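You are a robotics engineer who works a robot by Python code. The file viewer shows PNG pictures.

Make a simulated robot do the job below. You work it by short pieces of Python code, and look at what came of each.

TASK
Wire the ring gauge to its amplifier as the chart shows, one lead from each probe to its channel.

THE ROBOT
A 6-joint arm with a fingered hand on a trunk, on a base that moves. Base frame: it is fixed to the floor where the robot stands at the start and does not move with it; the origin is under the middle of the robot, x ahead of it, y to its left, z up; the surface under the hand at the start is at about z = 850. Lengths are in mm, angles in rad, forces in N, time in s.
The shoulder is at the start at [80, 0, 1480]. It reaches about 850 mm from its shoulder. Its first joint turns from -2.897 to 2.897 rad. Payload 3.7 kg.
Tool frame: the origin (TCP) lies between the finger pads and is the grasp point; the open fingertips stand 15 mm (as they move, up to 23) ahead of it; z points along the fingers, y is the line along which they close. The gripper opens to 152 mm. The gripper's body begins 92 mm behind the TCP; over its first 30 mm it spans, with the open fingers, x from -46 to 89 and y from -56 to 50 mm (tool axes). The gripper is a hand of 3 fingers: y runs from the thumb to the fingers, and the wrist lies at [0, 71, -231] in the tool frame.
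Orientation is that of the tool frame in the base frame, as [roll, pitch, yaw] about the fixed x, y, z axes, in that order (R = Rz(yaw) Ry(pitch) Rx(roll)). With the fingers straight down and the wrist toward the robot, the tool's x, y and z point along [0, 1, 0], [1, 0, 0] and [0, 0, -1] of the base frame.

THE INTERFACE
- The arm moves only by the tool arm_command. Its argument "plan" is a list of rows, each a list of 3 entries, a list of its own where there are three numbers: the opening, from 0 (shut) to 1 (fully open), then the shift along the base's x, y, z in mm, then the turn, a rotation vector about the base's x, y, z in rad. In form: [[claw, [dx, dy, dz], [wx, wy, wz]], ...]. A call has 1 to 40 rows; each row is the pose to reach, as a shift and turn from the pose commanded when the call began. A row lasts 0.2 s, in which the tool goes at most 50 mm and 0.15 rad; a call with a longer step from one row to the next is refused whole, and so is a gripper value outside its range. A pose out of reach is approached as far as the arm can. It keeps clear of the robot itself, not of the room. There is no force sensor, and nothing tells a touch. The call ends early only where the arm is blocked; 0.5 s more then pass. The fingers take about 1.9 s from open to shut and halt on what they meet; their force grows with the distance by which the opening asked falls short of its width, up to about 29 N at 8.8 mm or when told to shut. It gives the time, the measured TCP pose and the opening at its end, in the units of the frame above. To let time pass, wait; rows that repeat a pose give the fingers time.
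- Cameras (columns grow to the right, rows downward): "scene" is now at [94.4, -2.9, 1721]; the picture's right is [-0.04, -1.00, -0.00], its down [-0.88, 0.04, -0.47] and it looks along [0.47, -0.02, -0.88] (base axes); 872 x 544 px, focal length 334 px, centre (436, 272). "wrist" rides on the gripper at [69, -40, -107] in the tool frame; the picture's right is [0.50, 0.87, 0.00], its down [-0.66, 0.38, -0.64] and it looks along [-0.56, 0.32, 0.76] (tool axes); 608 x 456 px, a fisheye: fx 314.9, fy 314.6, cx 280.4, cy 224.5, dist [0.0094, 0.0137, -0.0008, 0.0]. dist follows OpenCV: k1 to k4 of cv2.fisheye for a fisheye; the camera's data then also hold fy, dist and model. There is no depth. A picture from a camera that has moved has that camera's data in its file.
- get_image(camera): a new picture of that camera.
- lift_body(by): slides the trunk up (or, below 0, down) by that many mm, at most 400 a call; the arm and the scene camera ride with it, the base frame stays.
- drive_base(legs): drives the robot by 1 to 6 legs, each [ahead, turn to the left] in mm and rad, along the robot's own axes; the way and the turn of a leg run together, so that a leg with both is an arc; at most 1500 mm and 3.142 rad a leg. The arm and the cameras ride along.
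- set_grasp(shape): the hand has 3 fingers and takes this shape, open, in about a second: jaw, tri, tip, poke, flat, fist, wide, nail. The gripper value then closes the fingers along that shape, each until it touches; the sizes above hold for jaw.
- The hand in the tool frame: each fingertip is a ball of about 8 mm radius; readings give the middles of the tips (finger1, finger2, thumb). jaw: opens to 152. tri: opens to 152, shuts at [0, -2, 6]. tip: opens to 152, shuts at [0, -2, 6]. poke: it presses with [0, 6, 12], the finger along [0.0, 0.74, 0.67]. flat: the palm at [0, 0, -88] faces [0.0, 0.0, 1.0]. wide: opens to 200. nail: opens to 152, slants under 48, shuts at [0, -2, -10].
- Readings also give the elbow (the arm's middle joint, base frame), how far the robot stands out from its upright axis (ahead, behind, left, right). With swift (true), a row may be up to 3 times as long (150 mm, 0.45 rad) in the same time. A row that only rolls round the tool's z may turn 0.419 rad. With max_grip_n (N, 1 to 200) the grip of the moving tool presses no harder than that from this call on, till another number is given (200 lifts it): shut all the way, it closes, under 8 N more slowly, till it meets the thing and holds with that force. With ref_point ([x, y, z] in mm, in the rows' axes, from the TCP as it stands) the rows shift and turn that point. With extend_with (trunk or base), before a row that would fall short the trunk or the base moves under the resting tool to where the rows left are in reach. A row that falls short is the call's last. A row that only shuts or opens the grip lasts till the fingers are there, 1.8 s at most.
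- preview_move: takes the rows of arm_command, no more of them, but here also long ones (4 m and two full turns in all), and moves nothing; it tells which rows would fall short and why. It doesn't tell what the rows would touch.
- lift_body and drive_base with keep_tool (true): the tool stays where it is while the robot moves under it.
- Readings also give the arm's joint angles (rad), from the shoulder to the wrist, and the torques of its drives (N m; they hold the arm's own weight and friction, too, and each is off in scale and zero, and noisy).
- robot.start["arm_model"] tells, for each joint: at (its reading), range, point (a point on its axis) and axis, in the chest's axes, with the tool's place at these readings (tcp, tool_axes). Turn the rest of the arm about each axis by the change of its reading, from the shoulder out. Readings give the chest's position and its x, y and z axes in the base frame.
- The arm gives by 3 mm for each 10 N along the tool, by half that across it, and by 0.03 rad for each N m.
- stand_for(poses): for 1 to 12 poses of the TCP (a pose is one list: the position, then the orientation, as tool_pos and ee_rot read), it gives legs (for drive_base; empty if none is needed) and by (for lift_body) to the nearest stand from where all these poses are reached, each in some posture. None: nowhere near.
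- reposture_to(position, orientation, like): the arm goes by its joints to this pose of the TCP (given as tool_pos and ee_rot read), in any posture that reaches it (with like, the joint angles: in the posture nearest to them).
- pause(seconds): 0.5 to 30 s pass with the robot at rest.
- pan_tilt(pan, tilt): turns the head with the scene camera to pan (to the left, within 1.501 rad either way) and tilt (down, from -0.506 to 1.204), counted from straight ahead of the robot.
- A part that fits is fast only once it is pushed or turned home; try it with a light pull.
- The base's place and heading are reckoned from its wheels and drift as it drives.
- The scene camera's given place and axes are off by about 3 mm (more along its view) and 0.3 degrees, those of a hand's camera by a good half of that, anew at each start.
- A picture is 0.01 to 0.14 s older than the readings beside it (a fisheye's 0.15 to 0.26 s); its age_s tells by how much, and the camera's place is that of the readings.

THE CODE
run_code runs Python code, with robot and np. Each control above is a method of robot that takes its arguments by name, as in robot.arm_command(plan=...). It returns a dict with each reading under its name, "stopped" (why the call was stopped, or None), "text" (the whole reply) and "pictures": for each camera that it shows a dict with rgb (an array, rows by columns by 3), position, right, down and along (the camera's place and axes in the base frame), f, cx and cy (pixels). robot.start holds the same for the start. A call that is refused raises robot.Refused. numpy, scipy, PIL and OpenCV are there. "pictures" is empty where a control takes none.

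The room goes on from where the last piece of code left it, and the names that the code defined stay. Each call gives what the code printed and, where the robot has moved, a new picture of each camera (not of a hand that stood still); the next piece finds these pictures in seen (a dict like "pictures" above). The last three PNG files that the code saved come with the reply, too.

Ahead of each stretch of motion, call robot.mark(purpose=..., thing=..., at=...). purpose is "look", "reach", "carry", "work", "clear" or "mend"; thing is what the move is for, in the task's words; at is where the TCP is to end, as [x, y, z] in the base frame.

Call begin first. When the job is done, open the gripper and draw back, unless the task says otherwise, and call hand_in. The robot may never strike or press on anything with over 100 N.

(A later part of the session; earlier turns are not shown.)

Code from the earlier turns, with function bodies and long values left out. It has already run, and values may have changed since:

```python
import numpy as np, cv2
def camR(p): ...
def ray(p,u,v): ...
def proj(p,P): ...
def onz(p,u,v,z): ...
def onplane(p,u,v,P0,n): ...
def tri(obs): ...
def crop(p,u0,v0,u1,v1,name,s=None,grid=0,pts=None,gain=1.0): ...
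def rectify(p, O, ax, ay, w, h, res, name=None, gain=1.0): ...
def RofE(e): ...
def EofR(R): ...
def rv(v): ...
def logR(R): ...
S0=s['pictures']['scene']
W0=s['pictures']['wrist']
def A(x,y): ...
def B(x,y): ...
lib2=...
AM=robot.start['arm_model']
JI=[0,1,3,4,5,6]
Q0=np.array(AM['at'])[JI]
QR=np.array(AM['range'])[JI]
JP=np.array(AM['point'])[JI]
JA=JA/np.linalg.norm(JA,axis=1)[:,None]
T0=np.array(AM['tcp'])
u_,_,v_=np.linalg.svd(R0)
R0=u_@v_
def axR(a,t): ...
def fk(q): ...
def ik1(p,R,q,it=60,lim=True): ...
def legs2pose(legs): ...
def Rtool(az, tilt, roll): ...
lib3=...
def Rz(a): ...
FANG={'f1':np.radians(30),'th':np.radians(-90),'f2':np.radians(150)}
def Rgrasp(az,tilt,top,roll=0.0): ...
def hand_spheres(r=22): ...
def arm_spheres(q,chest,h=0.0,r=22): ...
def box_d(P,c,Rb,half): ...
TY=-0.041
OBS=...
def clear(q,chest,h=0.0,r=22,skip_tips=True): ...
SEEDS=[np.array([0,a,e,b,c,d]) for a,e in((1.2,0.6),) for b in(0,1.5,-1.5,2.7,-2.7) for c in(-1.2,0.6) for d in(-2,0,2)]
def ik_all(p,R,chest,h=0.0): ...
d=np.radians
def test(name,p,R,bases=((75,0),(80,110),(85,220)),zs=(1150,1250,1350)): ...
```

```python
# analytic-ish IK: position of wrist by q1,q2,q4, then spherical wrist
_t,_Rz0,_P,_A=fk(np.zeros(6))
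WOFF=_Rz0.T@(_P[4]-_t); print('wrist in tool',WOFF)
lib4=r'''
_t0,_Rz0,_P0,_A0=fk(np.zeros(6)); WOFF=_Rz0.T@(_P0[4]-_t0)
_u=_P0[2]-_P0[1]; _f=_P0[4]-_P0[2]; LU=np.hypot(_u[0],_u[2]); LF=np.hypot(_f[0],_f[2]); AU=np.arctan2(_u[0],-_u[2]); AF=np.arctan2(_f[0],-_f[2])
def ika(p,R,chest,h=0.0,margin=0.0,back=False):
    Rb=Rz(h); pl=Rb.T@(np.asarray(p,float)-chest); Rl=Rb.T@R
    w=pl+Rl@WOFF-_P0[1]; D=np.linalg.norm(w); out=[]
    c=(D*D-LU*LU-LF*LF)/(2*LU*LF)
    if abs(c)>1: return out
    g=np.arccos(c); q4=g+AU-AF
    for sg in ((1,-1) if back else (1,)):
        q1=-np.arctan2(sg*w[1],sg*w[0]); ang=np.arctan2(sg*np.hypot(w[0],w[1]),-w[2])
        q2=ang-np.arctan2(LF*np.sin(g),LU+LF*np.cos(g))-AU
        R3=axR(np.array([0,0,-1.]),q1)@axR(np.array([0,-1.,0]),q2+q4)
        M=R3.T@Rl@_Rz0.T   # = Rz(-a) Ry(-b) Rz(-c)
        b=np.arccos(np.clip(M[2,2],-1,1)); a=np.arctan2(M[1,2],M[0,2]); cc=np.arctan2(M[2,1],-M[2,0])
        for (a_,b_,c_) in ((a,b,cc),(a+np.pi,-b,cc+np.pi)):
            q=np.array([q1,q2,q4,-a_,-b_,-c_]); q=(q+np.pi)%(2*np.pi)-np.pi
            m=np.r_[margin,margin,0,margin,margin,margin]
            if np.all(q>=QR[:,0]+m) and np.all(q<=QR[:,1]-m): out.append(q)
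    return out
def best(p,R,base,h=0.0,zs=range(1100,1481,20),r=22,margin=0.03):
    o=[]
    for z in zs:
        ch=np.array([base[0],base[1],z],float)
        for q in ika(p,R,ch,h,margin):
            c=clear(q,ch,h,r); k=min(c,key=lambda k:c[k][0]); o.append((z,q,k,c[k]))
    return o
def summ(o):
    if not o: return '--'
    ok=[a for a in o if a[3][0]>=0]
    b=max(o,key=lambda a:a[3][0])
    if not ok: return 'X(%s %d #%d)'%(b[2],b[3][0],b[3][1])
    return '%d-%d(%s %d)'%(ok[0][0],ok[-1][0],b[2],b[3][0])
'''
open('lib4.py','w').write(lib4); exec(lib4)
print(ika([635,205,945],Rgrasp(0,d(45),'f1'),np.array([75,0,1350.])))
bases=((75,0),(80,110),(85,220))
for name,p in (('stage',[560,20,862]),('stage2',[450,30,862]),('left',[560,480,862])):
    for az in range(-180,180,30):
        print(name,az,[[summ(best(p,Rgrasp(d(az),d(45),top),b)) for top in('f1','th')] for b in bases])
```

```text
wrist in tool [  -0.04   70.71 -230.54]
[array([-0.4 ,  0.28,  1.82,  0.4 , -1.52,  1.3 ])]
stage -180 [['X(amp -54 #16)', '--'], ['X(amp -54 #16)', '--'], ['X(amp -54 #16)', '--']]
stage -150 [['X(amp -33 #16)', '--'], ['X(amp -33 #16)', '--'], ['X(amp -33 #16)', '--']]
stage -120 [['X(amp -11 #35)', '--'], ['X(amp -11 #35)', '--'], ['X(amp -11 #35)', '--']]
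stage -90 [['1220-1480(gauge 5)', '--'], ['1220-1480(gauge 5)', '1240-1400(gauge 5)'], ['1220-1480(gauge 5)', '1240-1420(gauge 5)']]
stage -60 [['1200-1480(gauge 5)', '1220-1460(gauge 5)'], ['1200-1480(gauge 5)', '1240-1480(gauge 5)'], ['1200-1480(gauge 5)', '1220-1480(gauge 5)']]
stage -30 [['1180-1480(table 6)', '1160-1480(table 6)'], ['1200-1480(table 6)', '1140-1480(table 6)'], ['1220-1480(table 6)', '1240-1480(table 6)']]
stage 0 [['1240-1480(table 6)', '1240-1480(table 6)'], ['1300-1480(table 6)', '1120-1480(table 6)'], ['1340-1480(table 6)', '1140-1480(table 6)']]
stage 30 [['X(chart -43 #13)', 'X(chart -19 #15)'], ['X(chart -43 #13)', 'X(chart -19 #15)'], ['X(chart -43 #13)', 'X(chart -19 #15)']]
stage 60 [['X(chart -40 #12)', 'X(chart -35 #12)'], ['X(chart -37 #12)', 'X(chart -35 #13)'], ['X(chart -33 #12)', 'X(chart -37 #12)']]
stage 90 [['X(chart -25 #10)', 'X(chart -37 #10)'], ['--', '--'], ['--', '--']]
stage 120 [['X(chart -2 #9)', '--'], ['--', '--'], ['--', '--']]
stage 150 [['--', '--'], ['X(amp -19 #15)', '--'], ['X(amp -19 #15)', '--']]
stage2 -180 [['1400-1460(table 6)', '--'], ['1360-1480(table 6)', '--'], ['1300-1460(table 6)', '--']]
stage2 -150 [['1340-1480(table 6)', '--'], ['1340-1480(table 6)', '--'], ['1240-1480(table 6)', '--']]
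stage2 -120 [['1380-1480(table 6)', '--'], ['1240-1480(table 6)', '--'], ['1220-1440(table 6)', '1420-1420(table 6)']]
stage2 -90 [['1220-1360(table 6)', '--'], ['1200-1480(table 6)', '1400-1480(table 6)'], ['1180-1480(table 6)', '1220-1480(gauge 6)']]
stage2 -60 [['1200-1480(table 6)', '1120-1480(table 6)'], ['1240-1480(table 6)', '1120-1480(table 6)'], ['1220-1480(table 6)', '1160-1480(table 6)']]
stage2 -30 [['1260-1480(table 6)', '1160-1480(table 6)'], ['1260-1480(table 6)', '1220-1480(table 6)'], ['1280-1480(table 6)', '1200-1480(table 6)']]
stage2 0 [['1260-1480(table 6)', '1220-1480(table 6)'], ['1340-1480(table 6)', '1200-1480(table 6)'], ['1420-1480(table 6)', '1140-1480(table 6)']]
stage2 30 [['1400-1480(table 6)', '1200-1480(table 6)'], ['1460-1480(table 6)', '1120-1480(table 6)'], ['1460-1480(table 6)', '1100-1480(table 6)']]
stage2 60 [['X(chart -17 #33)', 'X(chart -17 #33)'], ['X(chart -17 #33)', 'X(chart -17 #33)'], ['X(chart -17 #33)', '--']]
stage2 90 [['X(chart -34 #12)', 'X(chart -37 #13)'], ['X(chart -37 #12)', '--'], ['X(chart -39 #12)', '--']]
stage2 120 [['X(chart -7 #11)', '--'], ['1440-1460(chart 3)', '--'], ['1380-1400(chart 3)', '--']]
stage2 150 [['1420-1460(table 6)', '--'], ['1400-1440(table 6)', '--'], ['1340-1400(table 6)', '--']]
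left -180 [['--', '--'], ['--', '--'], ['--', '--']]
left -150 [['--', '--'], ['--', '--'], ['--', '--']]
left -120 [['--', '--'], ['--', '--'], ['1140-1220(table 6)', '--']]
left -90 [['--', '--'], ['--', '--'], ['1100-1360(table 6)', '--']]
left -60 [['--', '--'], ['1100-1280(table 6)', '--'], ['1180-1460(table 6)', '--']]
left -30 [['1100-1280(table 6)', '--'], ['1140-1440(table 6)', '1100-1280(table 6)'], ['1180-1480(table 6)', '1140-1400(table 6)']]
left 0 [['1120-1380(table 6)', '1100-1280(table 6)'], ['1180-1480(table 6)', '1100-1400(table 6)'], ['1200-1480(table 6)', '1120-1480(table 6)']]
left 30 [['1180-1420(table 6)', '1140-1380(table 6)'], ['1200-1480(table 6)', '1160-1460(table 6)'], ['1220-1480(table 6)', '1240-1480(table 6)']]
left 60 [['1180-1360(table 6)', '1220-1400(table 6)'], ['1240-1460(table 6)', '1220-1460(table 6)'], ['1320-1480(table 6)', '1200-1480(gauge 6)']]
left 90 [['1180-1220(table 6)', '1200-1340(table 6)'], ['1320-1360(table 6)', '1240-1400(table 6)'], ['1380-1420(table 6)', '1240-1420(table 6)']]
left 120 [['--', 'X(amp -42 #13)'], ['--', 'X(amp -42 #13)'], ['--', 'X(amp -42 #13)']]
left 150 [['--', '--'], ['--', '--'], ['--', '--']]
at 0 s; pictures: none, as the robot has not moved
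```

```python
def Rdown(yaz,tilt=0,taz=0):
    # tool z down, tool y toward azimuth yaz; then leaned by tilt so that z points toward azimuth taz
    y=np.array([np.cos(yaz),np.sin(yaz),0]); z=np.array([0,0,-1.]); R=np.stack([np.cross(y,z),y,z],1)
    return rv(tilt*np.array([np.sin(taz),-np.cos(taz),0]))@R
plugs=dict(L9=(573,46,88),L8=(636,183,88),L7=(650,-42,88),L6=(722,-46,88),L5=(793,-77,88),L4=(874,-49,80))
for n,(x,y,az) in plugs.items():
    for yo in (0,-30,-90,-150,180,150,90,30):
        print(n,yo,[summ(best([x,y,864],Rdown(d(az-90+yo),d(t),d(az-90)),(75,0))) for t in (0,12,25,35)])
```

```text
L9 0 ['1440-1440(gauge 24)', '1460-1480(gauge 20)', '1420-1480(table 11)', '1380-1480(table 0)']
L9 -30 ['1440-1460(amp 27)', '1440-1480(table 26)', '1400-1480(table 14)', '1360-1480(table 4)']
L9 -90 ['X(amp -7 #34)', '1260-1480(gauge 2)', '1220-1480(gauge 2)', '1200-1480(gauge 2)']
L9 -150 ['X(amp -6 #34)', '1220-1480(amp 16)', '1180-1480(table 14)', '1160-1480(table 4)']
L9 180 ['1380-1480(gauge 11)', '1300-1480(gauge 11)', '1220-1480(gauge 11)', '1180-1480(gauge 12)']
L9 150 ['1200-1480(gauge 3)', '1220-1480(gauge 2)', '1180-1480(gauge 2)', '1160-1480(gauge 2)']
L9 90 ['1360-1480(amp 27)', '1320-1480(table 26)', '1260-1480(table 14)', '1200-1480(table 4)']
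L9 30 ['1440-1440(gauge 3)', '1460-1480(gauge 2)', '1420-1480(gauge 2)', '1380-1480(gauge 2)']
L8 0 ['--', 'X(gauge -15 #24)', 'X(gauge -25 #24)', 'X(gauge -25 #24)']
L8 -30 ['X(amp -28 #19)', 'X(amp -20 #19)', 'X(gauge -22 #24)', 'X(gauge -23 #24)']
L8 -90 ['X(amp -58 #34)', 'X(amp -39 #34)', 'X(gauge -15 #29)', 'X(gauge -16 #29)']
L8 -150 ['X(amp -58 #34)', '--', 'X(gauge -22 #29)', 'X(gauge -23 #29)']
L8 180 ['X(amp -36 #24)', 'X(amp -28 #24)', 'X(amp -16 #24)', 'X(gauge -10 #29)']
L8 150 ['X(amp -30 #24)', 'X(amp -21 #24)', 'X(gauge -15 #19)', 'X(gauge -16 #19)']
L8 90 ['X(amp -29 #29)', 'X(amp -20 #29)', 'X(gauge -22 #19)', 'X(gauge -23 #19)']
L8 30 ['--', 'X(amp -21 #29)', 'X(gauge -15 #24)', 'X(gauge -16 #24)']
L7 0 ['--', 'X(amp -4 #19)', 'X(amp -4 #19)', 'X(amp -3 #19)']
L7 -30 ['--', '1400-1420(amp 4)', 'X(chart -1 #11)', 'X(chart -20 #12)']
L7 -90 ['X(amp -10 #34)', 'X(chart -13 #11)', 'X(chart -38 #11)', 'X(chart -36 #12)']
L7 -150 ['X(chart -11 #11)', 'X(table -20 #6)', 'X(chart -29 #13)', 'X(chart -32 #13)']
L7 180 ['--', '--', '1420-1480(chart 4)', '1340-1480(chart 4)']
L7 150 ['X(amp -7 #29)', '1200-1480(amp 0)', '1220-1480(amp 7)', '1200-1480(table 4)']
L7 90 ['X(amp -1 #33)', '1220-1480(amp 10)', '1200-1480(table 14)', '1220-1480(table 4)']
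L7 30 ['--', '1380-1420(amp 0)', '1360-1480(amp 7)', '1340-1480(table 4)']
L6 0 ['--', '--', 'X(amp -10 #34)', 'X(amp -4 #19)']
L6 -30 ['--', '--', 'X(amp -46 #34)', 'X(amp -30 #34)']
L6 -90 ['X(amp -11 #24)', 'X(amp -11 #24)', 'X(chart -12 #11)', 'X(chart -30 #6)']
L6 -150 ['1400-1420(amp 5)', 'X(chart -9 #11)', 'X(chart -13 #10)', 'X(chart -16 #11)']
L6 180 ['--', 'X(amp -3 #29)', 'X(amp -3 #29)', 'X(amp -3 #29)']
L6 150 ['X(amp -11 #29)', 'X(amp -11 #29)', 'X(amp -11 #29)', 'X(amp -11 #29)']
L6 90 ['X(amp -1 #33)', 'X(amp -1 #16)', 'X(amp -8 #16)', '1180-1460(amp 1)']
L6 30 ['--', 'X(amp -11 #19)', 'X(amp -11 #19)', 'X(amp -11 #19)']
L5 0 ['--', '--', '--', 'X(amp -9 #34)']
L5 -30 ['--', '--', 'X(chart -26 #6)', 'X(amp -20 #34)']
L5 -90 ['--', 'X(chart -45 #6)', 'X(chart -32 #9)', 'X(chart -16 #9)']
L5 -150 ['X(chart -21 #8)', 'X(chart -21 #9)', 'X(chart -21 #6)', 'X(chart -23 #8)']
L5 180 ['--', 'X(chart -2 #9)', 'X(chart -6 #9)', 'X(chart -6 #9)']
L5 150 ['1100-1260(amp 16)', '1100-1360(amp 16)', '1140-1400(table 14)', '1180-1400(table 4)']
L5 90 ['--', '1100-1220(amp 21)', '1100-1340(amp 11)', '1180-1380(amp 0)']
L5 30 ['--', '--', '1140-1180(chart 11)', '1180-1320(table 4)']
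L4 0 ['--', '--', '--', '--']
L4 -30 ['--', '--', '--', '--']
L4 -90 ['--', '--', '--', 'X(chart -17 #8)']
L4 -150 ['--', '--', 'X(amp -6 #32)', 'X(amp -8 #32)']
L4 180 ['--', 'X(amp -13 #29)', 'X(amp -13 #29)', 'X(amp -20 #13)']
L4 150 ['--', '--', 'X(amp -17 #16)', 'X(amp -37 #12)']
L4 90 ['--', '--', '--', 'X(amp -32 #16)']
L4 30 ['--', '--', '--', '--']
at 0 s; pictures: none, as the robot has not moved
```

```python
lib5=r'''
from scipy.interpolate import PchipInterpolator
ST={}
PICS=[]
def upd(r):
    ST['r']=r
    ST['p']=np.array(r['tool_pos'],float); ST['R']=RofE(r['ee_rot']); ST['q']=np.array(r['joint angles'])[JI]
    ST['chest']=np.array(r['chest position'],float); ST['h']=r['robot x, y, heading'][2]; ST['gap']=r['finger_gap']
    return r
def show(r=None):
    r=r or ST['r']
    print('t',r['clock'],'p',r['tool_pos'],'e',r['ee_rot'],'gap',r['finger_gap'],'tips',r['fingertips'],'\n  q',r['joint angles'],'tau',r['joint torques'],'chest',r['chest position'],'stop',r['stopped'])
def make_path(wps,v=38.0,w=0.115,p0=None,R0_=None,g0=None,ease=True):
    # wps: list of (pos,R,opening); smooth path through them, rows of absolute poses
    p0=ST['cp'] if p0 is None else p0; R0_=ST['cR'] if R0_ is None else R0_; g0=ST['cg'] if g0 is None else g0
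    Ps=[np.array(p0,float)]; Rs=[R0_]; Gs=[g0]
    for p,R,g in wps:
        Ps.append(Ps[-1] if p is None else np.array(p,float)); Rs.append(Rs[-1] if R is None else R); Gs.append(Gs[-1] if g is None else g)
    L=[max(np.linalg.norm(Ps[i+1]-Ps[i])/v,np.linalg.norm(logR(Rs[i+1]@Rs[i].T))/w,abs(Gs[i+1]-Gs[i])/0.105,1e-3) for i in range(len(wps))]
    T=np.r_[0,np.cumsum(L)]
    f=PchipInterpolator(T,np.array(Ps))
    def at(t):
        i=min(np.searchsorted(T,t,side='right')-1,len(L)-1); s=(t-T[i])/L[i]
        return f(t),rv(logR(Rs[i+1]@Rs[i].T)*s)@Rs[i],Gs[i]+(Gs[i+1]-Gs[i])*s
    n=int(np.ceil(T[-1]+(1.0 if ease and T[-1]>1.5 else 0)))
    while True:
        sp=np.ones(n)
        if ease and n>=3: sp[0]=0.5; sp[-1]=0.45
        ts=np.cumsum(sp)/sp.sum()*T[-1]
        rows=[at(min(t,T[-1])) for t in ts]
        pr=[(Ps[0],Rs[0],g0)]+rows
        if all(np.linalg.norm(pr[i+1][0]-pr[i][0])<49 and np.linalg.norm(logR(pr[i+1][1]@pr[i][1].T))<0.147 for i in range(n)): return rows
        n+=1
def check(rows,chest=None,q=None,verbose=True):
    chest=ST['chest'] if chest is None else chest; q=ST['q'] if q is None else q; worst={}; ok=True; qs=[]
    for i,(p,R,g) in enumerate(rows):
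        sol=ika(p,R,chest,ST['h'])
        sol=[s for s in sol if np.abs(s-q).max()<0.7]
        if not sol:
            if verbose: print('row',i,'no IK near',q,p)
            return False,qs,worst
        q=min(sol,key=lambda s:np.abs(s-q).max()); qs.append(q)
        for k,vv in clear(q,chest,ST['h'],8+76*g).items():
            if k not in worst or vv[0]<worst[k][0]: worst[k]=(vv[0],vv[1],i)
    if verbose: print('rows',len(rows),'q end',q,'min q5 %.2f'%min(a[4] for a in qs),'min q3 %.2f'%min(a[2] for a in qs),worst)
    return ok,qs,worst
def toplan(rows):
    return [[float(np.clip(g,0,1)),[float(a) for a in p-ST['cp']],[float(a) for a in logR(R@ST['cR'].T)]] for p,R,g in rows]
def run(rows,quiet=False,**kw):
    for i in range(0,len(rows),40):
        ch=rows[i:i+40]
        r=upd(robot.arm_command(plan=toplan(ch),**kw))
        ST['cp'],ST['cR'],ST['cg']=ch[-1]
        e=ST['p']-ST['cp']; er=logR(ST['R']@ST['cR'].T)
        if r['stopped'] or np.linalg.norm(e)>12:
            print('!!',r['text']); 
            if np.linalg.norm(e)>12: ST['cp'],ST['cR']=ST['p'].copy(),ST['R'].copy()
            return r
    if not quiet: show(r); print('  err',e,np.round(er,4))
    return r
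def go(wps,force=False,kw={},**k):
    rows=make_path(wps,**k); ok,qs,w=check(rows)
    if not force:
        assert ok,'no IK'
        assert min(v[0] for v in w.values())>=0,'clearance'
    return run(rows,**kw)
def rebase(r):
    upd(r); ST['cp'],ST['cR']=ST['p'].copy(),ST['R'].copy(); show(r); return r
def pic(c='wrist'):
    r=robot.get_image(camera=c); p=r['pictures'][c]; p['tcp']=ST['p'].copy(); p['R']=ST['R'].copy(); p['tips']=np.array(ST['r']['fingertips']); PICS.append(p); return p
def G(r): return (r-8)/76.
def mark(purpose,thing,at): robot.mark(purpose=purpose,thing=thing,at=[float(round(a,1)) for a in at])
'''
open('lib5.py','w').write(lib5); exec(lib5)
upd(robot.start); ST['cp'],ST['cR'],ST['cg']=ST['p'].copy(),ST['R'].copy(),1.0
R1=Rdown(d(88),d(10),0)
wps=[([445,-380,1175],Rdown(d(15),d(3),0),0.9),([450,-90,1180],Rdown(d(60),d(8),0),0.5),([475,46,1060],R1,G(30))]
rows=make_path(wps); check(rows)
print(robot.preview_move(plan=toplan(rows))['text'])
```

```text
row 0 no IK near [ 0.74  1.36  0.04 -0.48 -1.92 -0.78] [ 447.69 -397.99 1146.68]
would fall short: row 1, 2, 3, 4, 5, 6, 7, 8, 9, 10, 11, 12, 13, 14, 15, 16 (row 1: joint 3 at its end (1 is at the shoulder); short by 9.0 mm and 0.052 rad; no clear posture reaches the last pose from here; it does with the base -100.0 mm ahead and 0.0 to the left; it does with the tool turned by [0.175, -0.192, 0.035] rad about the base axes; with extend_with the robot looks for a place from which the rows are in reach)
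fingertips at the last pose, as now bent (base frame): [[406.0, 92.0, 1042.0], [549.0, 86.0, 1067.0], [473.0, -37.0, 1054.0]]
at 0 s; pictures: scene, wrist
```

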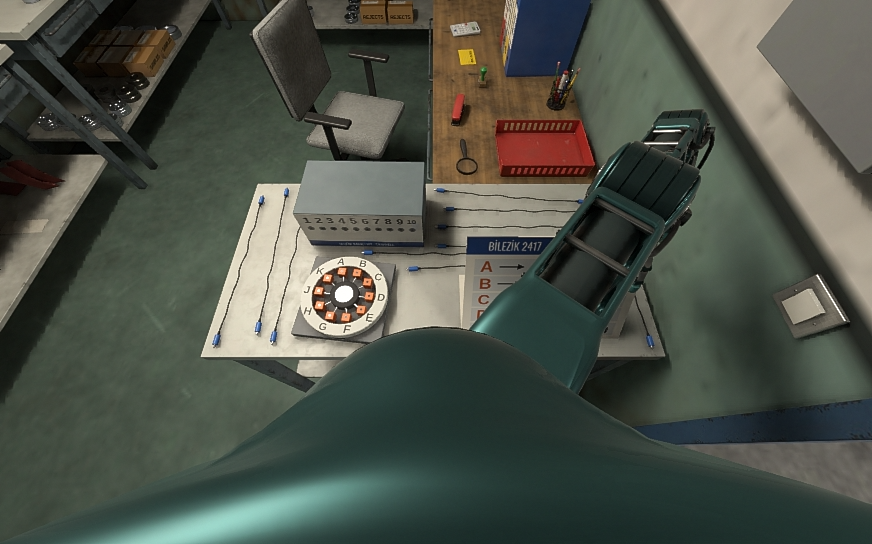

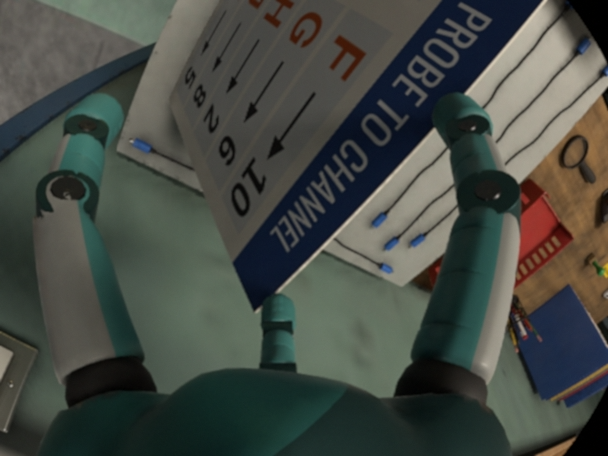

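```python
lib6=r'''
def fkw(q,chest=None):
    chest=ST['chest'] if chest is None else chest
    t,R,_,_=fk(q); Rb=Rz(ST['h']); return Rb@t+chest,Rb@R
def ikn(p,R,q=None,chest=None):
    chest=ST['chest'] if chest is None else chest; q=ST['q'] if q is None else q
    sol=ika(p,R,chest,ST['h'])
    assert sol,('no IK',p)
    return min(sol,key=lambda s:np.abs(s-q).sum())
def rows_from(curve,v=40.0,w=0.125,ease=True):
    # curve: dense list of (p,R,g)
    ds=[max(np.linalg.norm(b[0]-a[0])/v,np.linalg.norm(logR(b[1]@a[1].T))/w,abs(b[2]-a[2])/0.105,1e-6) for a,b in zip(curve[:-1],curve[1:])]
    T=np.r_[0,np.cumsum(ds)]; n=int(np.ceil(T[-1]+(1.0 if ease and T[-1]>1.5 else 0))); sp=np.ones(n)
    if ease and n>=3: sp[0]=0.5; sp[-1]=0.45
    ts=np.cumsum(sp)/sp.sum()*T[-1]; rows=[]
    for t in ts:
        i=min(np.searchsorted(T,t,side='right')-1,len(ds)-1); s=min(1,(t-T[i])/ds[i]); a,b=curve[i],curve[i+1]
        rows.append((a[0]+(b[0]-a[0])*s,rv(logR(b[1]@a[1].T)*s)@a[1],a[2]+(b[2]-a[2])*s))
    return rows
def jpath(wps,q0=None,g0=None,chest=None,**k):
    # wps: list of (q,opening) or (pos,R,opening); interpolated in joint space
    own=q0 is None
    if own:
        try: q0=ikn(ST['cp'],ST['cR'])
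        except AssertionError: q0=ST['q']
    Qs=[np.array(q0,float)]; Gs=[ST['cg'] if g0 is None else g0]
    for w_ in wps:
        Qs.append(np.array(w_[0],float) if len(w_)==2 else ikn(w_[0],w_[1],Qs[-1],chest)); Gs.append(Gs[-1] if w_[-1] is None else w_[-1])
    F=[fkw(q,chest) for q in Qs]
    L=[max(np.linalg.norm(F[i+1][0]-F[i][0])/40,np.abs(Qs[i+1]-Qs[i]).max()/0.125,1e-2) for i in range(len(wps))]
    T=np.r_[0,np.cumsum(L)]; f=PchipInterpolator(T,np.array(Qs)); ts=np.linspace(0,T[-1],int(T[-1]*6)+10)
    curve=[fkw(f(t),chest)+(float(np.interp(t,T,Gs)),) for t in ts]
    rows=rows_from(curve,**k)
    if len(wps[-1])==3: rows[-1]=(np.array(wps[-1][0],float),wps[-1][1],rows[-1][2])
    return rows
def jgo(wps,force=False,kw={},**k):
    rows=jpath(wps,**k); ok,qs,w=check(rows)
    if not force:
        assert ok,'no IK'
        assert min(v[0] for v in w.values())>=0,'clearance'
    return run(rows,**kw)
'''
open('lib6.py','w').write(lib6); exec(lib6)
R1=Rdown(d(88),d(20),0)
for P in ([520,46,1000],[540,46,980],[560,46,1000]): print(P,ika(P,R1,ST['chest']))
q1=ikn([550,46,1000],R1)
wps=[([0.66,1.40,0.12,-0.5,-1.9,-0.7],0.92),([0.05,1.22,0.4,-0.65,-1.72,-0.6],0.5),([550,46,1000],R1,G(30))]
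rows=jpath(wps); check(rows)
for r in rows: print(r[0],round(r[2],2))
print(robot.preview_move(plan=toplan(rows))['text'])
```

```text
[520, 46, 1000] [array([-0.31,  0.27,  1.65, -0.78, -1.79, -1.33])]
[540, 46, 980] [array([-0.3 ,  0.32,  1.5 , -0.76, -1.71, -1.27])]
[560, 46, 1000] [array([-0.28,  0.38,  1.48, -0.76, -1.73, -1.3 ])]
row 0 no IK near [ 0.74  1.36  0.04 -0.48 -1.92 -0.78] [ 462.05 -405.3  1148.04]
[ 462.05 -405.3  1148.04] 0.98
[ 494.05 -409.84 1170.06] 0.94
[ 529.47 -399.12 1181.93] 0.88
[ 562.99 -379.51 1187.  ] 0.83
[ 593.52 -354.96 1188.34] 0.79
[ 621.04 -327.04 1187.25] 0.75
[ 645.65 -296.63 1184.5 ] 0.71
[ 667.4  -264.23 1180.53] 0.67
[ 686.34 -230.23 1175.65] 0.63
[ 702.5  -194.91 1170.12] 0.59
[ 715.84 -158.5  1164.19] 0.54
[ 725.98 -121.18 1157.78] 0.49
[ 729.47  -84.49 1144.7 ] 0.46
[ 725.11  -50.64 1125.57] 0.43
[ 713.07  -20.9  1103.12] 0.41
[ 693.88    3.8  1079.57] 0.38
[ 668.39   22.84 1056.74] 0.36
[ 637.86   36.06 1036.07] 0.34
[ 603.64   43.69 1018.58] 0.32
[ 567.01   46.24 1004.87] 0.3
[ 550.   46. 1000.] 0.29
would fall short: row 13, 14, 15, 16, 17, 18, 19, 20, 21 (row 13: joint 3 at its end (1 is at the shoulder); short by 10.0 mm and 0.017 rad; another posture of the arm reaches the last pose; with extend_with the robot looks for a place from which the rows are in reach)
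fingertips at the last pose, as now bent (base frame): [[485.0, 92.0, 970.0], [622.0, 86.0, 1020.0], [549.0, -37.0, 994.0]]
at 0 s; pictures: scene, wrist
```

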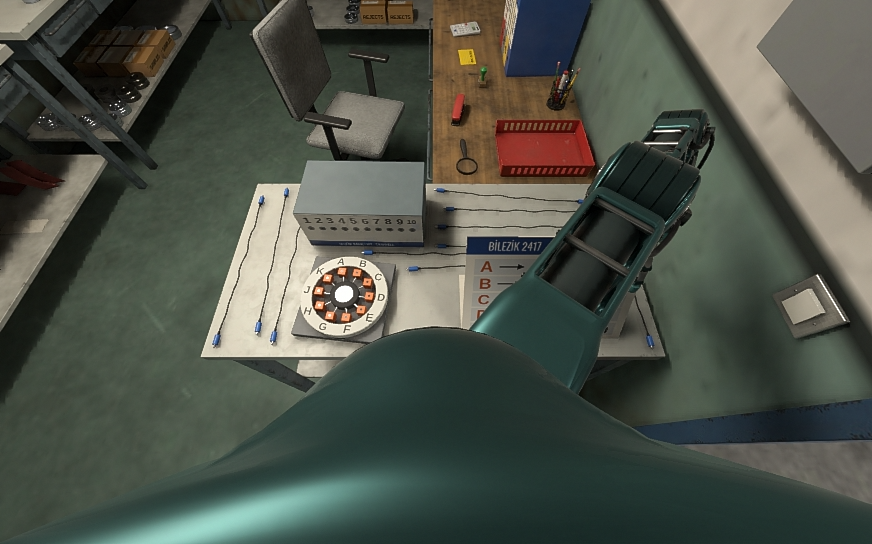

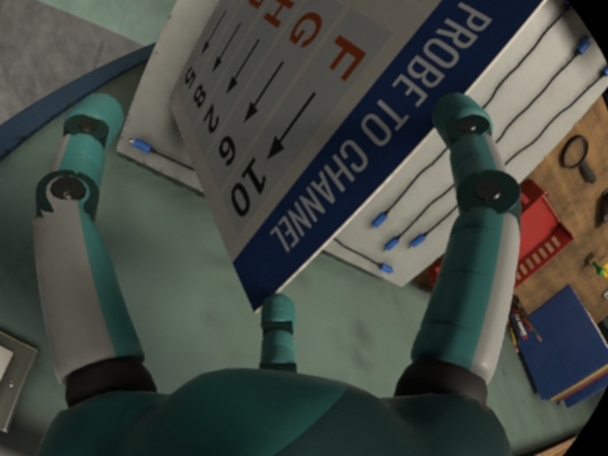

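```python
def ika(p,R,chest,h=0.0,margin=0.0,back=False,hyper=False):
    Rb=Rz(h); pl=Rb.T@(np.asarray(p,float)-chest); Rl=Rb.T@R
    w=pl+Rl@WOFF-_P0[1]; D=np.linalg.norm(w); out=[]
    c=(D*D-LU*LU-LF*LF)/(2*LU*LF)
    if abs(c)>1: return out
    g=np.arccos(c)*(-1 if hyper else 1); q4=g+AU-AF
    q1=-np.arctan2(w[1],w[0]); ang=np.arctan2(np.hypot(w[0],w[1]),-w[2])
    q2=ang-np.arctan2(LF*np.sin(g),LU+LF*np.cos(g))-AU
    R3=axR(np.array([0,0,-1.]),q1)@axR(np.array([0,-1.,0]),q2+q4)
    M=R3.T@Rl@_Rz0.T
    b=np.arccos(np.clip(M[2,2],-1,1)); a=np.arctan2(M[1,2],M[0,2]); cc=np.arctan2(M[2,1],-M[2,0])
    for (a_,b_,c_) in ((a,b,cc),(a+np.pi,-b,cc+np.pi)):
        q=np.array([q1,q2,q4,-a_,-b_,-c_]); q=(q+np.pi)%(2*np.pi)-np.pi
        m=np.r_[margin,margin,0,margin,margin,margin]
        if np.all(q>=QR[:,0]+m) and np.all(q<=QR[:,1]-m): out.append(q)
    return out
wps=[([0.66,1.39,0.12,-0.5,-1.9,-0.75],0.92),([-0.1,1.31,0.16,-0.7,-1.78,-1.0],0.45)]
rows=jpath(wps,q0=ST['q'])
for r in rows: print(r[0],round(r[2],2))
print(robot.preview_move(plan=toplan(rows))['text'])
qe=ikn([550,46,1030],R1); qa=np.array(wps[-1][0]); print(qe)
for s_ in np.linspace(0,1,7):
    q=qa+(qe-qa)*s_; print(fkw(q)[0],clear(q,ST['chest'],0,42))
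```

```text
[ 462.51 -403.94 1146.8 ] 0.98
[ 494.82 -405.13 1166.4 ] 0.93
[ 525.79 -384.14 1171.29] 0.88
[ 553.83 -358.55 1173.87] 0.82
[ 579.13 -330.17 1175.4 ] 0.77
[ 601.45 -299.35 1175.72] 0.73
[ 620.61 -266.49 1174.78] 0.68
[ 636.47 -231.97 1172.57] 0.64
[ 648.92 -196.17 1169.12] 0.6
[ 657.89 -159.48 1164.5 ] 0.57
[ 663.32 -122.25 1158.77] 0.53
[ 665.21  -84.85 1152.02] 0.5
[ 663.53  -47.62 1144.32] 0.46
[ 661.62  -31.01 1140.57] 0.45
every row is in reach
fingertips at the last pose, as now bent (base frame): [[616.0, 39.0, 1123.0], [746.0, -25.0, 1142.0], [624.0, -105.0, 1139.0]]
[-0.29  0.37  1.61 -0.78 -1.82 -1.38]
[ 661.62  -31.01 1140.57] {'amp': (117, 17), 'chart': (122, 23), 'gauge': (282, 19), 'wall': (541, 24), 'table': (304, 19)}
[ 666.55  -11.81 1109.95] {'amp': (86, 17), 'chart': (118, 34), 'gauge': (247, 19), 'wall': (553, 0), 'table': (273, 19)}
[ 661.04    5.89 1082.96] {'amp': (61, 17), 'chart': (100, 34), 'gauge': (214, 19), 'wall': (553, 0), 'table': (244, 19)}
[ 645.68   21.21 1060.62] {'amp': (50, 17), 'chart': (87, 34), 'gauge': (186, 19), 'wall': (553, 0), 'table': (220, 19)}
[ 621.33   33.38 1043.83] {'amp': (35, 27), 'chart': (80, 34), 'gauge': (165, 19), 'wall': (553, 0), 'table': (201, 19)}
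[ 589.04   41.78 1033.41] {'amp': (39, 27), 'chart': (81, 34), 'gauge': (153, 19), 'wall': (553, 0), 'table': (188, 19)}
[ 550.05   45.95 1029.99] {'amp': (71, 27), 'chart': (69, 24), 'gauge': (149, 19), 'wall': (553, 0), 'table': (183, 19)}
at 0 s; pictures: scene, wrist
```

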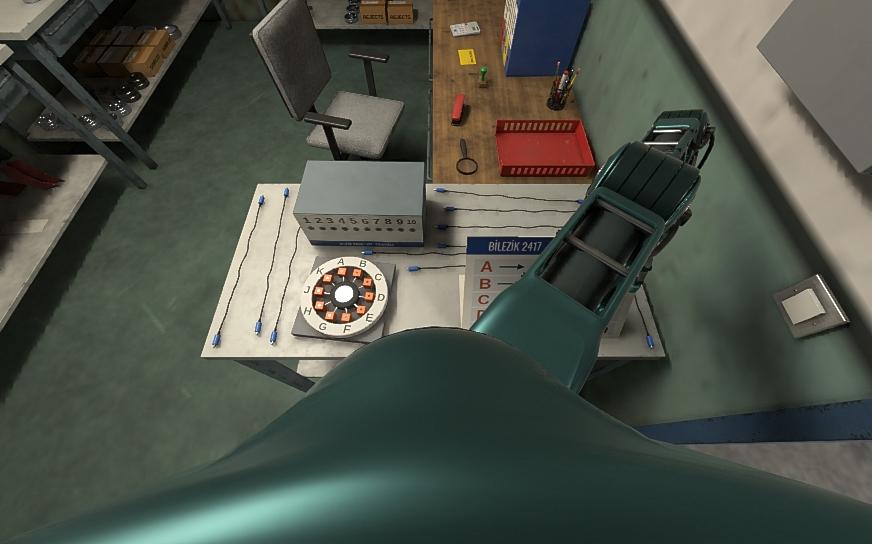

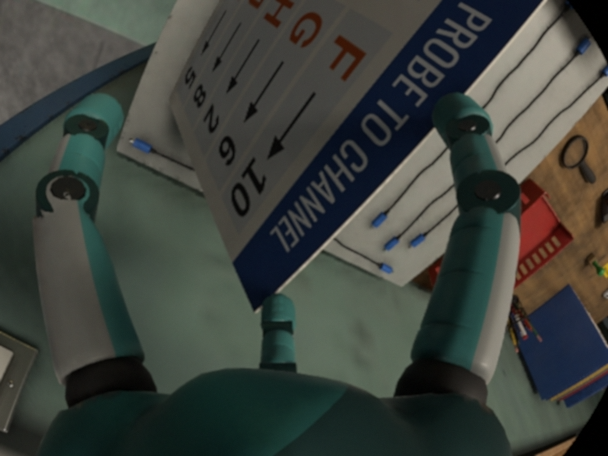

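```python
mark('reach','first lead',[550,46,1030])
r=run(rows)
W1=pic('wrist'); S1=pic('scene')
crop(S1,420,170,680,370,'a.png',grid=10)
crop(W1,0,0,608,456,'b.png',grid=50,gain=1.3);
```

```text
t 3.4 p [662.9, -29.0, 1138.1] e [-3.085, 0.132, 2.68] gap 67.1 tips [[36.1, 21.1, 5.9], [-35.8, 20.9, 6.1], [-0.2, -43.1, 5.8]] 
  q [-0.099, 1.26, 0.0, 0.274, -0.71, -1.829, -1.04] tau [0.96, 20.75, -0.76, 5.1, -0.77, -0.12, 0.05] chest [0.1, -0.2, 1477.0] stop None
  err [ 1.28  2.01 -2.47] [-0. -0.  0.]
at 3 s; pictures: scene, wrist, a.png, b.png
```

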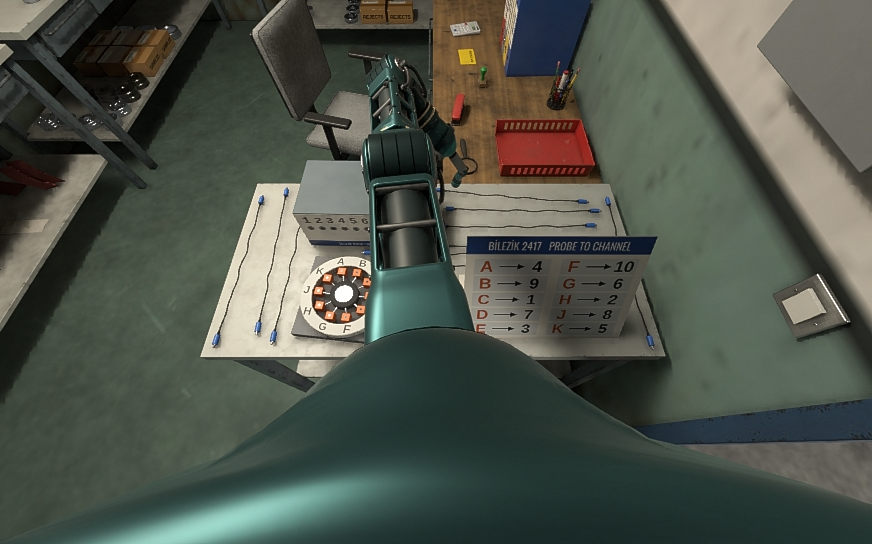

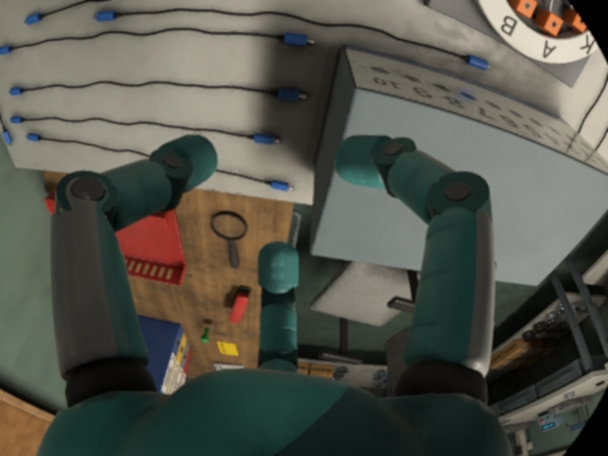

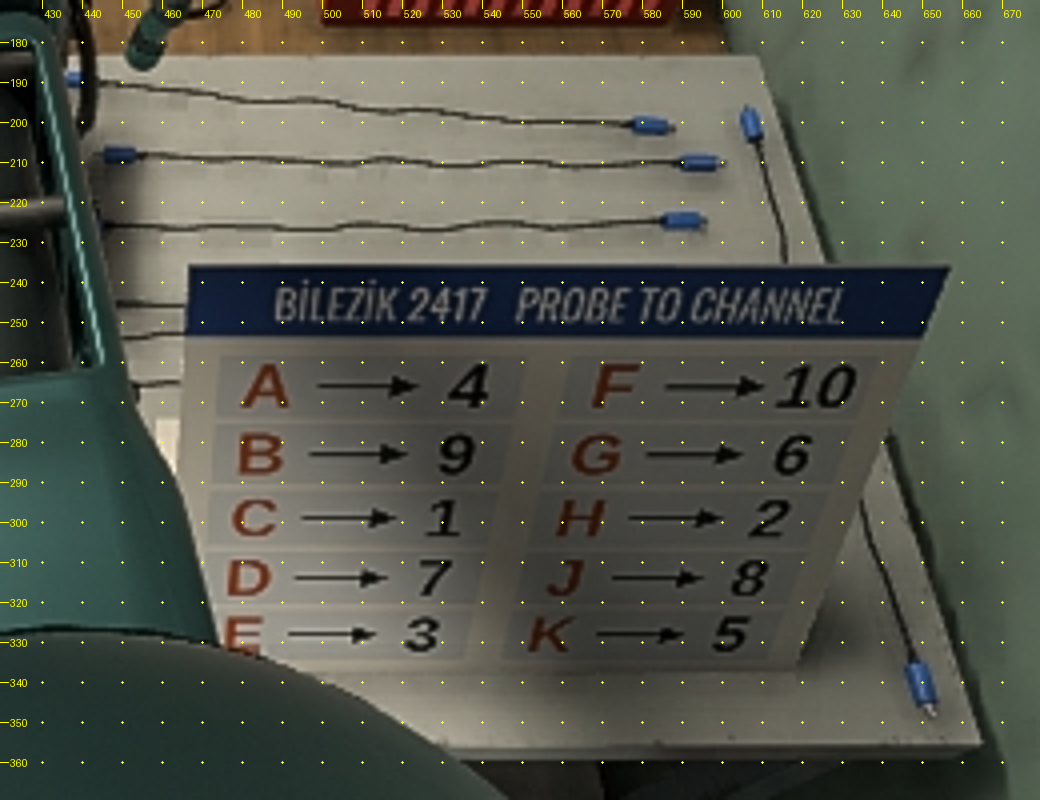

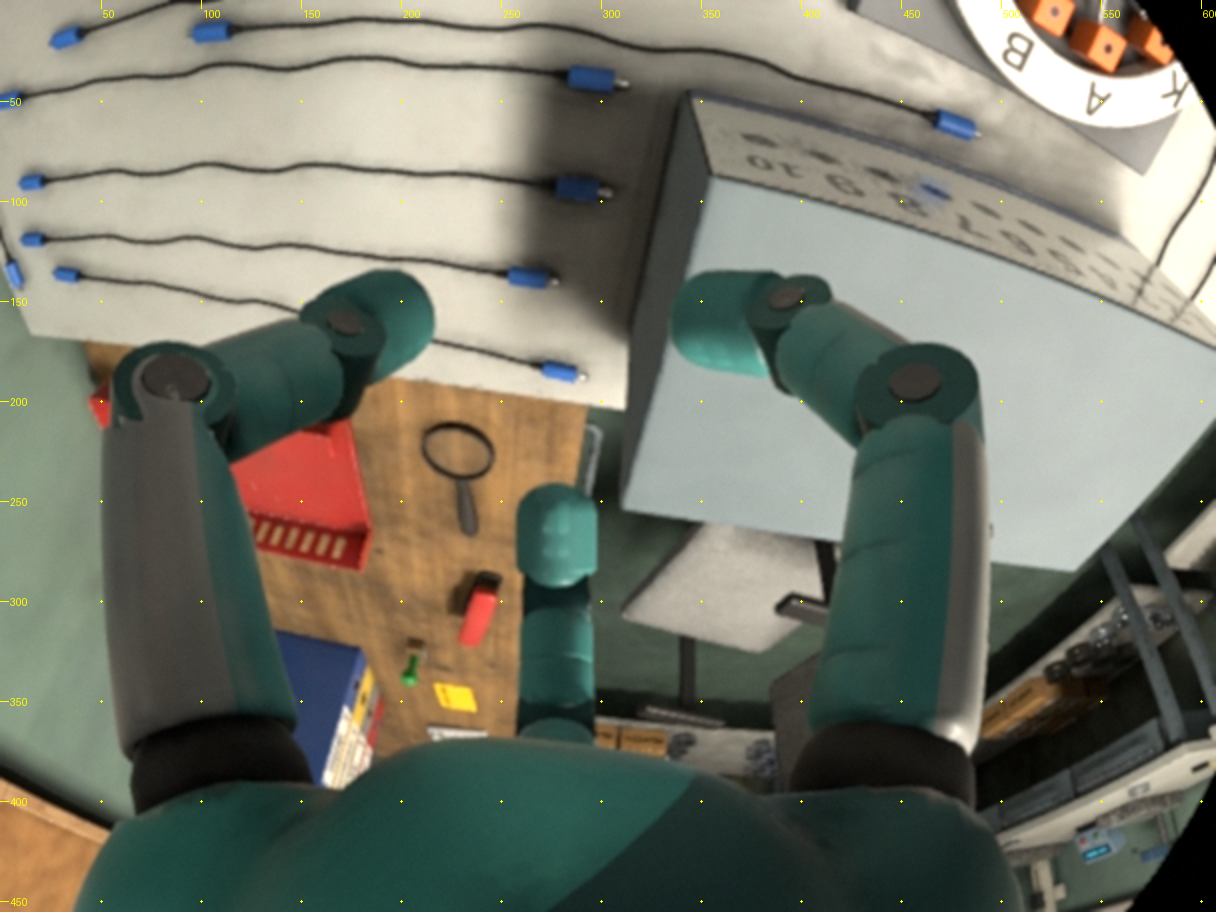

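```python
CH=dict(A=4,B=9,C=1,D=7,E=3,F=10,G=6,H=2,J=8,K=5)
def toolcam(p):
    q=dict(p); R=p['R']; q['position']=R.T@(np.asarray(p['position'])-p['tcp'])
    for k in('right','down','along'): q[k]=R.T@np.asarray(p[k])
    return q
T1=toolcam(W1); print({k:np.round(T1[k],4) for k in('position','right','down','along')})
e1=np.array([np.cos(d(30)),np.sin(d(30)),0]); n1=np.array([np.sin(d(30)),-np.cos(d(30)),0])
for off in (8,10,12):
    print(off,[(round(float(P@e1),1),round(float(P[2]),1)) for P in [onplane(T1,u,v,n1*off,n1) for u,v in((457,190),(393,148),(440,385))]])
print(proj(T1,W1['tips']))
def blobs(p,minpx=8):
    im=p['rgb'].astype(float); m=((im[...,2]>im[...,0]*1.7+8)&(im[...,2]>im[...,1]*1.3)).astype(np.uint8)
    n,lab,st,c=cv2.connectedComponentsWithStats(m)
    return [(c[i],st[i,4]) for i in range(1,n) if st[i,4]>=minpx]
bs=[b for b in blobs(S0) if b[1]<90 and 180<b[0][1]<350]+[b for b in blobs(S1) if b[1]<90 and b[0][0]>560 and 180<b[0][1]<350]
for c,a in blobs(W1):
    if a>500: continue
    P=onz(W1,*c,858); m=min(bs,key=lambda b:np.linalg.norm(onz(S0,*b[0],858)-P))
    Q=onz(S0,*m[0],858)
    print(c,a,P,Q,tri([(W1,*c),(S0,*m[0])]) if np.linalg.norm(P-Q)<30 else '')
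o=rectify(W1,[930,330,858],[0,-1,0],[-1,0,0],960,420,0.75,'a.png',1.3)
crop(W1,270,20,330,110,'b.png',grid=10,gain=2);
```

```text
{'position': array([  69.11,  -41.25, -106.48]), 'right': array([ 0.5 ,  0.87, -0.  ]), 'down': array([-0.66,  0.38, -0.64]), 'along': array([-0.56,  0.32,  0.77])}
8 [(60.3, -40.0), (50.7, -5.9), (37.7, -88.3)]
10 [(59.6, -42.2), (50.4, -9.1), (37.7, -88.9)]
12 [(58.9, -44.3), (50.0, -12.3), (37.8, -89.5)]
[[371.47 159.87]
 [283.36 264.23]
 [192.05 158.93]]
[105.62  15.44] 147 [ 612.74 -291.54  858.  ] [ 706.63 -518.48  858.  ] 
[32.63 18.67] 97 [ 594.3  -426.92  858.  ] [ 706.63 -518.48  858.  ] 
[294.8   38.99] 209 [650.7  -46.08 858.  ] [648.13 -42.01 858.  ] (array([651.36, -44.28, 853.49]), [array([ 1.8, -0.1]), array([ 0.7, -0.1])])
[ 4.43 49.56] 63 [ 630.44 -512.72  858.  ] [ 706.63 -518.48  858.  ] 
[476.55  61.97] 157 [636.27 177.69 858.  ] [634.03 181.07 858.  ] (array([637.59, 181.79, 851.66]), [array([0.4, 0.3]), array([0.2, 0.1])])
[15.54 90.68] 57 [ 706.7  -517.64  858.  ] [ 706.63 -518.48  858.  ] (array([ 706.95, -518.67,  857.41]), [array([-0.1,  0. ]), array([-0.1,  0. ])])
[287.84  93.88] 147 [722.69 -49.75 858.  ] [788.17 -77.31 858.  ] 
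[ 16.  119.4] 52 [ 763.2  -547.01  858.  ] [ 764.28 -544.17  858.  ] (array([ 761.08, -541.45,  862.15]), [array([-0.1, -0. ]), array([-0.,  0.])])
[  6.88 136.2 ] 51 [ 798.89 -599.23  858.  ] [ 800.81 -601.45  858.  ] (array([ 799.97, -600.94,  857.72]), [array([-0.2,  0.4]), array([-0.1,  0.3])])
[ 32.89 136.75] 56 [ 802.11 -516.97  858.  ] [ 803.65 -515.13  858.  ] (array([ 800.11, -512.51,  861.84]), [array([-0.1,  0.1]), array([-0.1,  0.1])])
[263.08 138.26] 129 [791.83 -79.76 858.  ] [788.17 -77.31 858.  ] (array([794.04, -79.19, 852.25]), [array([ 1. , -0.6]), array([ 0.4, -0.3])])
[279.01 185.05] 101 [871.33 -53.75 858.  ] [870.56 -49.92 858.  ] (array([846.52, -49.87, 887.02]), [array([ 1.2, -1. ]), array([ 0.4, -0.5])])
[152.   361.11] 9 [1912.41 -575.59  858.  ] [ 803.65 -515.13  858.  ] 
[158.47 373.57] 188 [2115.37 -604.88  858.  ] [ 800.81 -601.45  858.  ]
at 3 s; pictures: a.png, b.png
```

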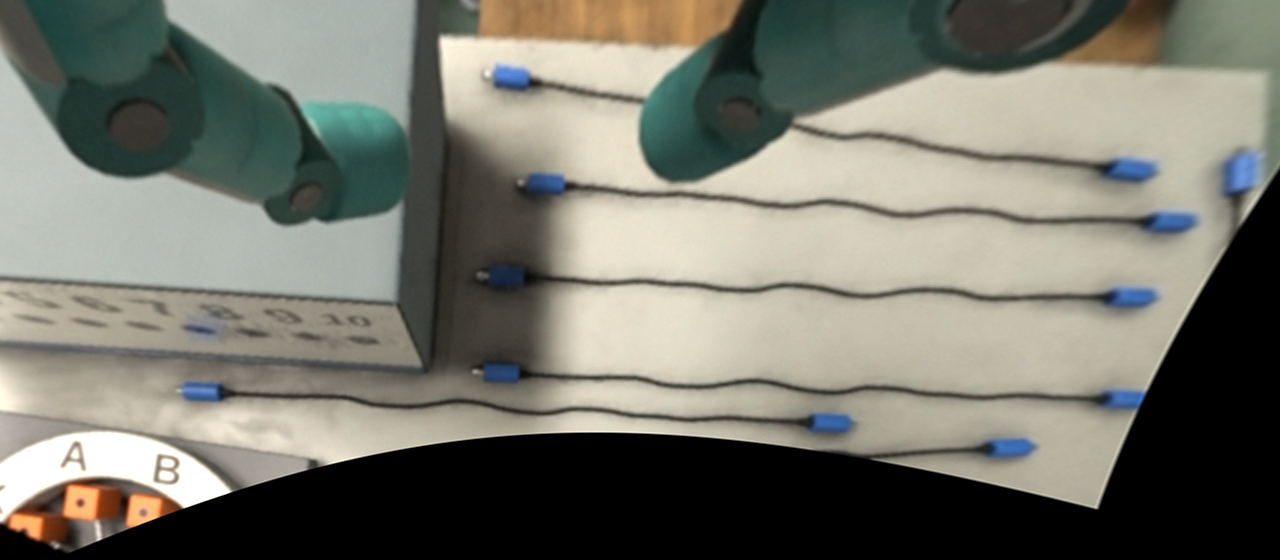

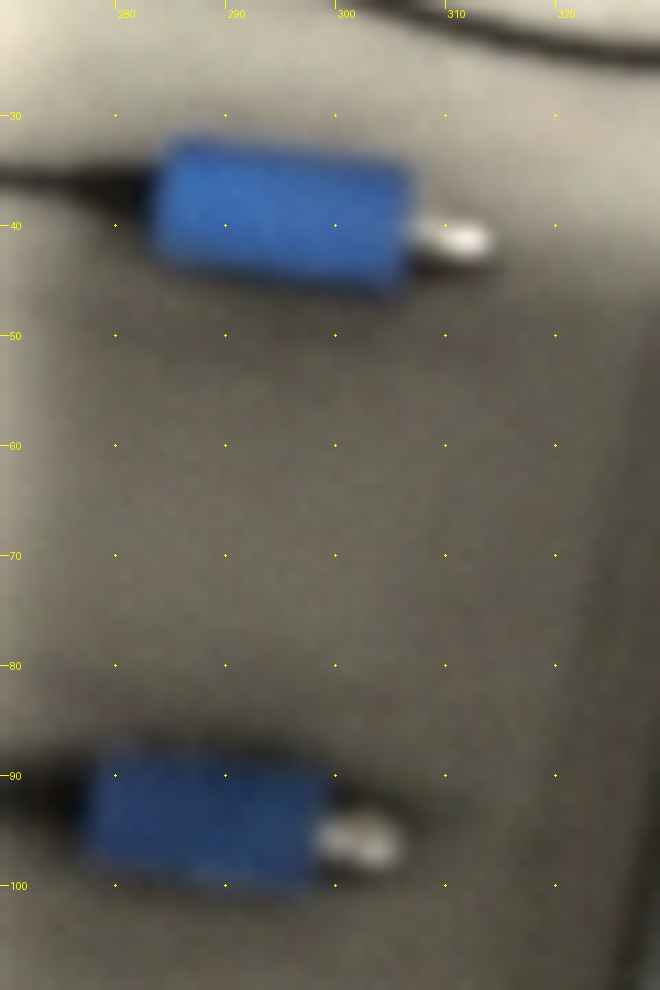

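```python
R1=Rdown(d(88),d(18),0)
mark('reach','first lead',[560,40,985])
jgo([([490,40,985],R1,G(26))])
W2=pic()
r=rebase(robot.drive_base(legs=[[72,0]])); print(r['text'])
W3=pic(); S3=pic('scene')
crop(W2,0,0,608,456,'a.png',grid=50,gain=1.3)
crop(W3,0,0,608,456,'b.png',grid=50,gain=1.3);
```

```text
rows 8 q end [-0.32  0.2   1.72 -0.77 -1.82 -1.34] min q5 -1.88 min q3 0.48 {'amp': (21, 27, 3), 'chart': (60, 24, 7), 'gauge': (118, 19, 6), 'wall': (547, 24, 0), 'table': (142, 19, 7)}
t 5.5 p [491.7, 41.8, 983.3] e [3.133, 0.317, 3.107] gap 34.9 tips [[21.7, 13.2, 6.2], [-22.0, 12.4, 5.6], [-0.3, -26.8, 5.7]] 
  q [-0.319, 0.197, 0.0, 1.71, -0.775, -1.812, -1.335] tau [0.74, 11.88, -0.65, 5.18, -0.75, 0.25, 0.09] chest [0.9, -0.6, 1478.7] stop None
  err [ 1.7  1.8 -1.7] [-0. -0.  0.]
t 7.1 p [563.6, 41.2, 982.2] e [3.131, 0.31, 3.103] gap 36.0 tips [[23.4, 12.5, 5.6], [-23.2, 12.3, 6.0], [-0.3, -26.8, 5.7]] 
  q [-0.319, 0.199, 0.0, 1.709, -0.773, -1.813, -1.335] tau [0.54, 11.23, -0.67, 5.43, -0.82, 0.23, 0.08] chest [74.6, -0.3, 1478.9] stop None
clock: 7.1
tool_pos: [563.6, 41.2, 982.2]
ee_rot: [3.131, 0.31, 3.103]
finger_gap: 36.0
shape: jaw
fingertips: [[23.4, 12.5, 5.6], [-23.2, 12.3, 6.0], [-0.3, -26.8, 5.7]]
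joint angles: [-0.319, 0.199, 0.0, 1.709, -0.773, -1.813, -1.335]
joint torques: [0.54, 11.23, -0.67, 5.43, -0.82, 0.23, 0.08]
elbow: [245.6, 31.5, 1153.4]
trunk travel left (down, up): [-839.0, 1.0]
robot x, y, heading: [69.7, 0.7, -0.004]
stands out: [544.0, 268.0, 304.0, 304.0]
chest position: [74.6, -0.3, 1478.9]
chest axes: [[1.0, -0.001, -0.0021], [0.001, 1.0, -0.0001], [0.0021, 0.0001, 1.0]]
head pan, tilt: [-0.042, 1.079]
at 7 s; pictures: scene, wrist, a.png, b.png
```

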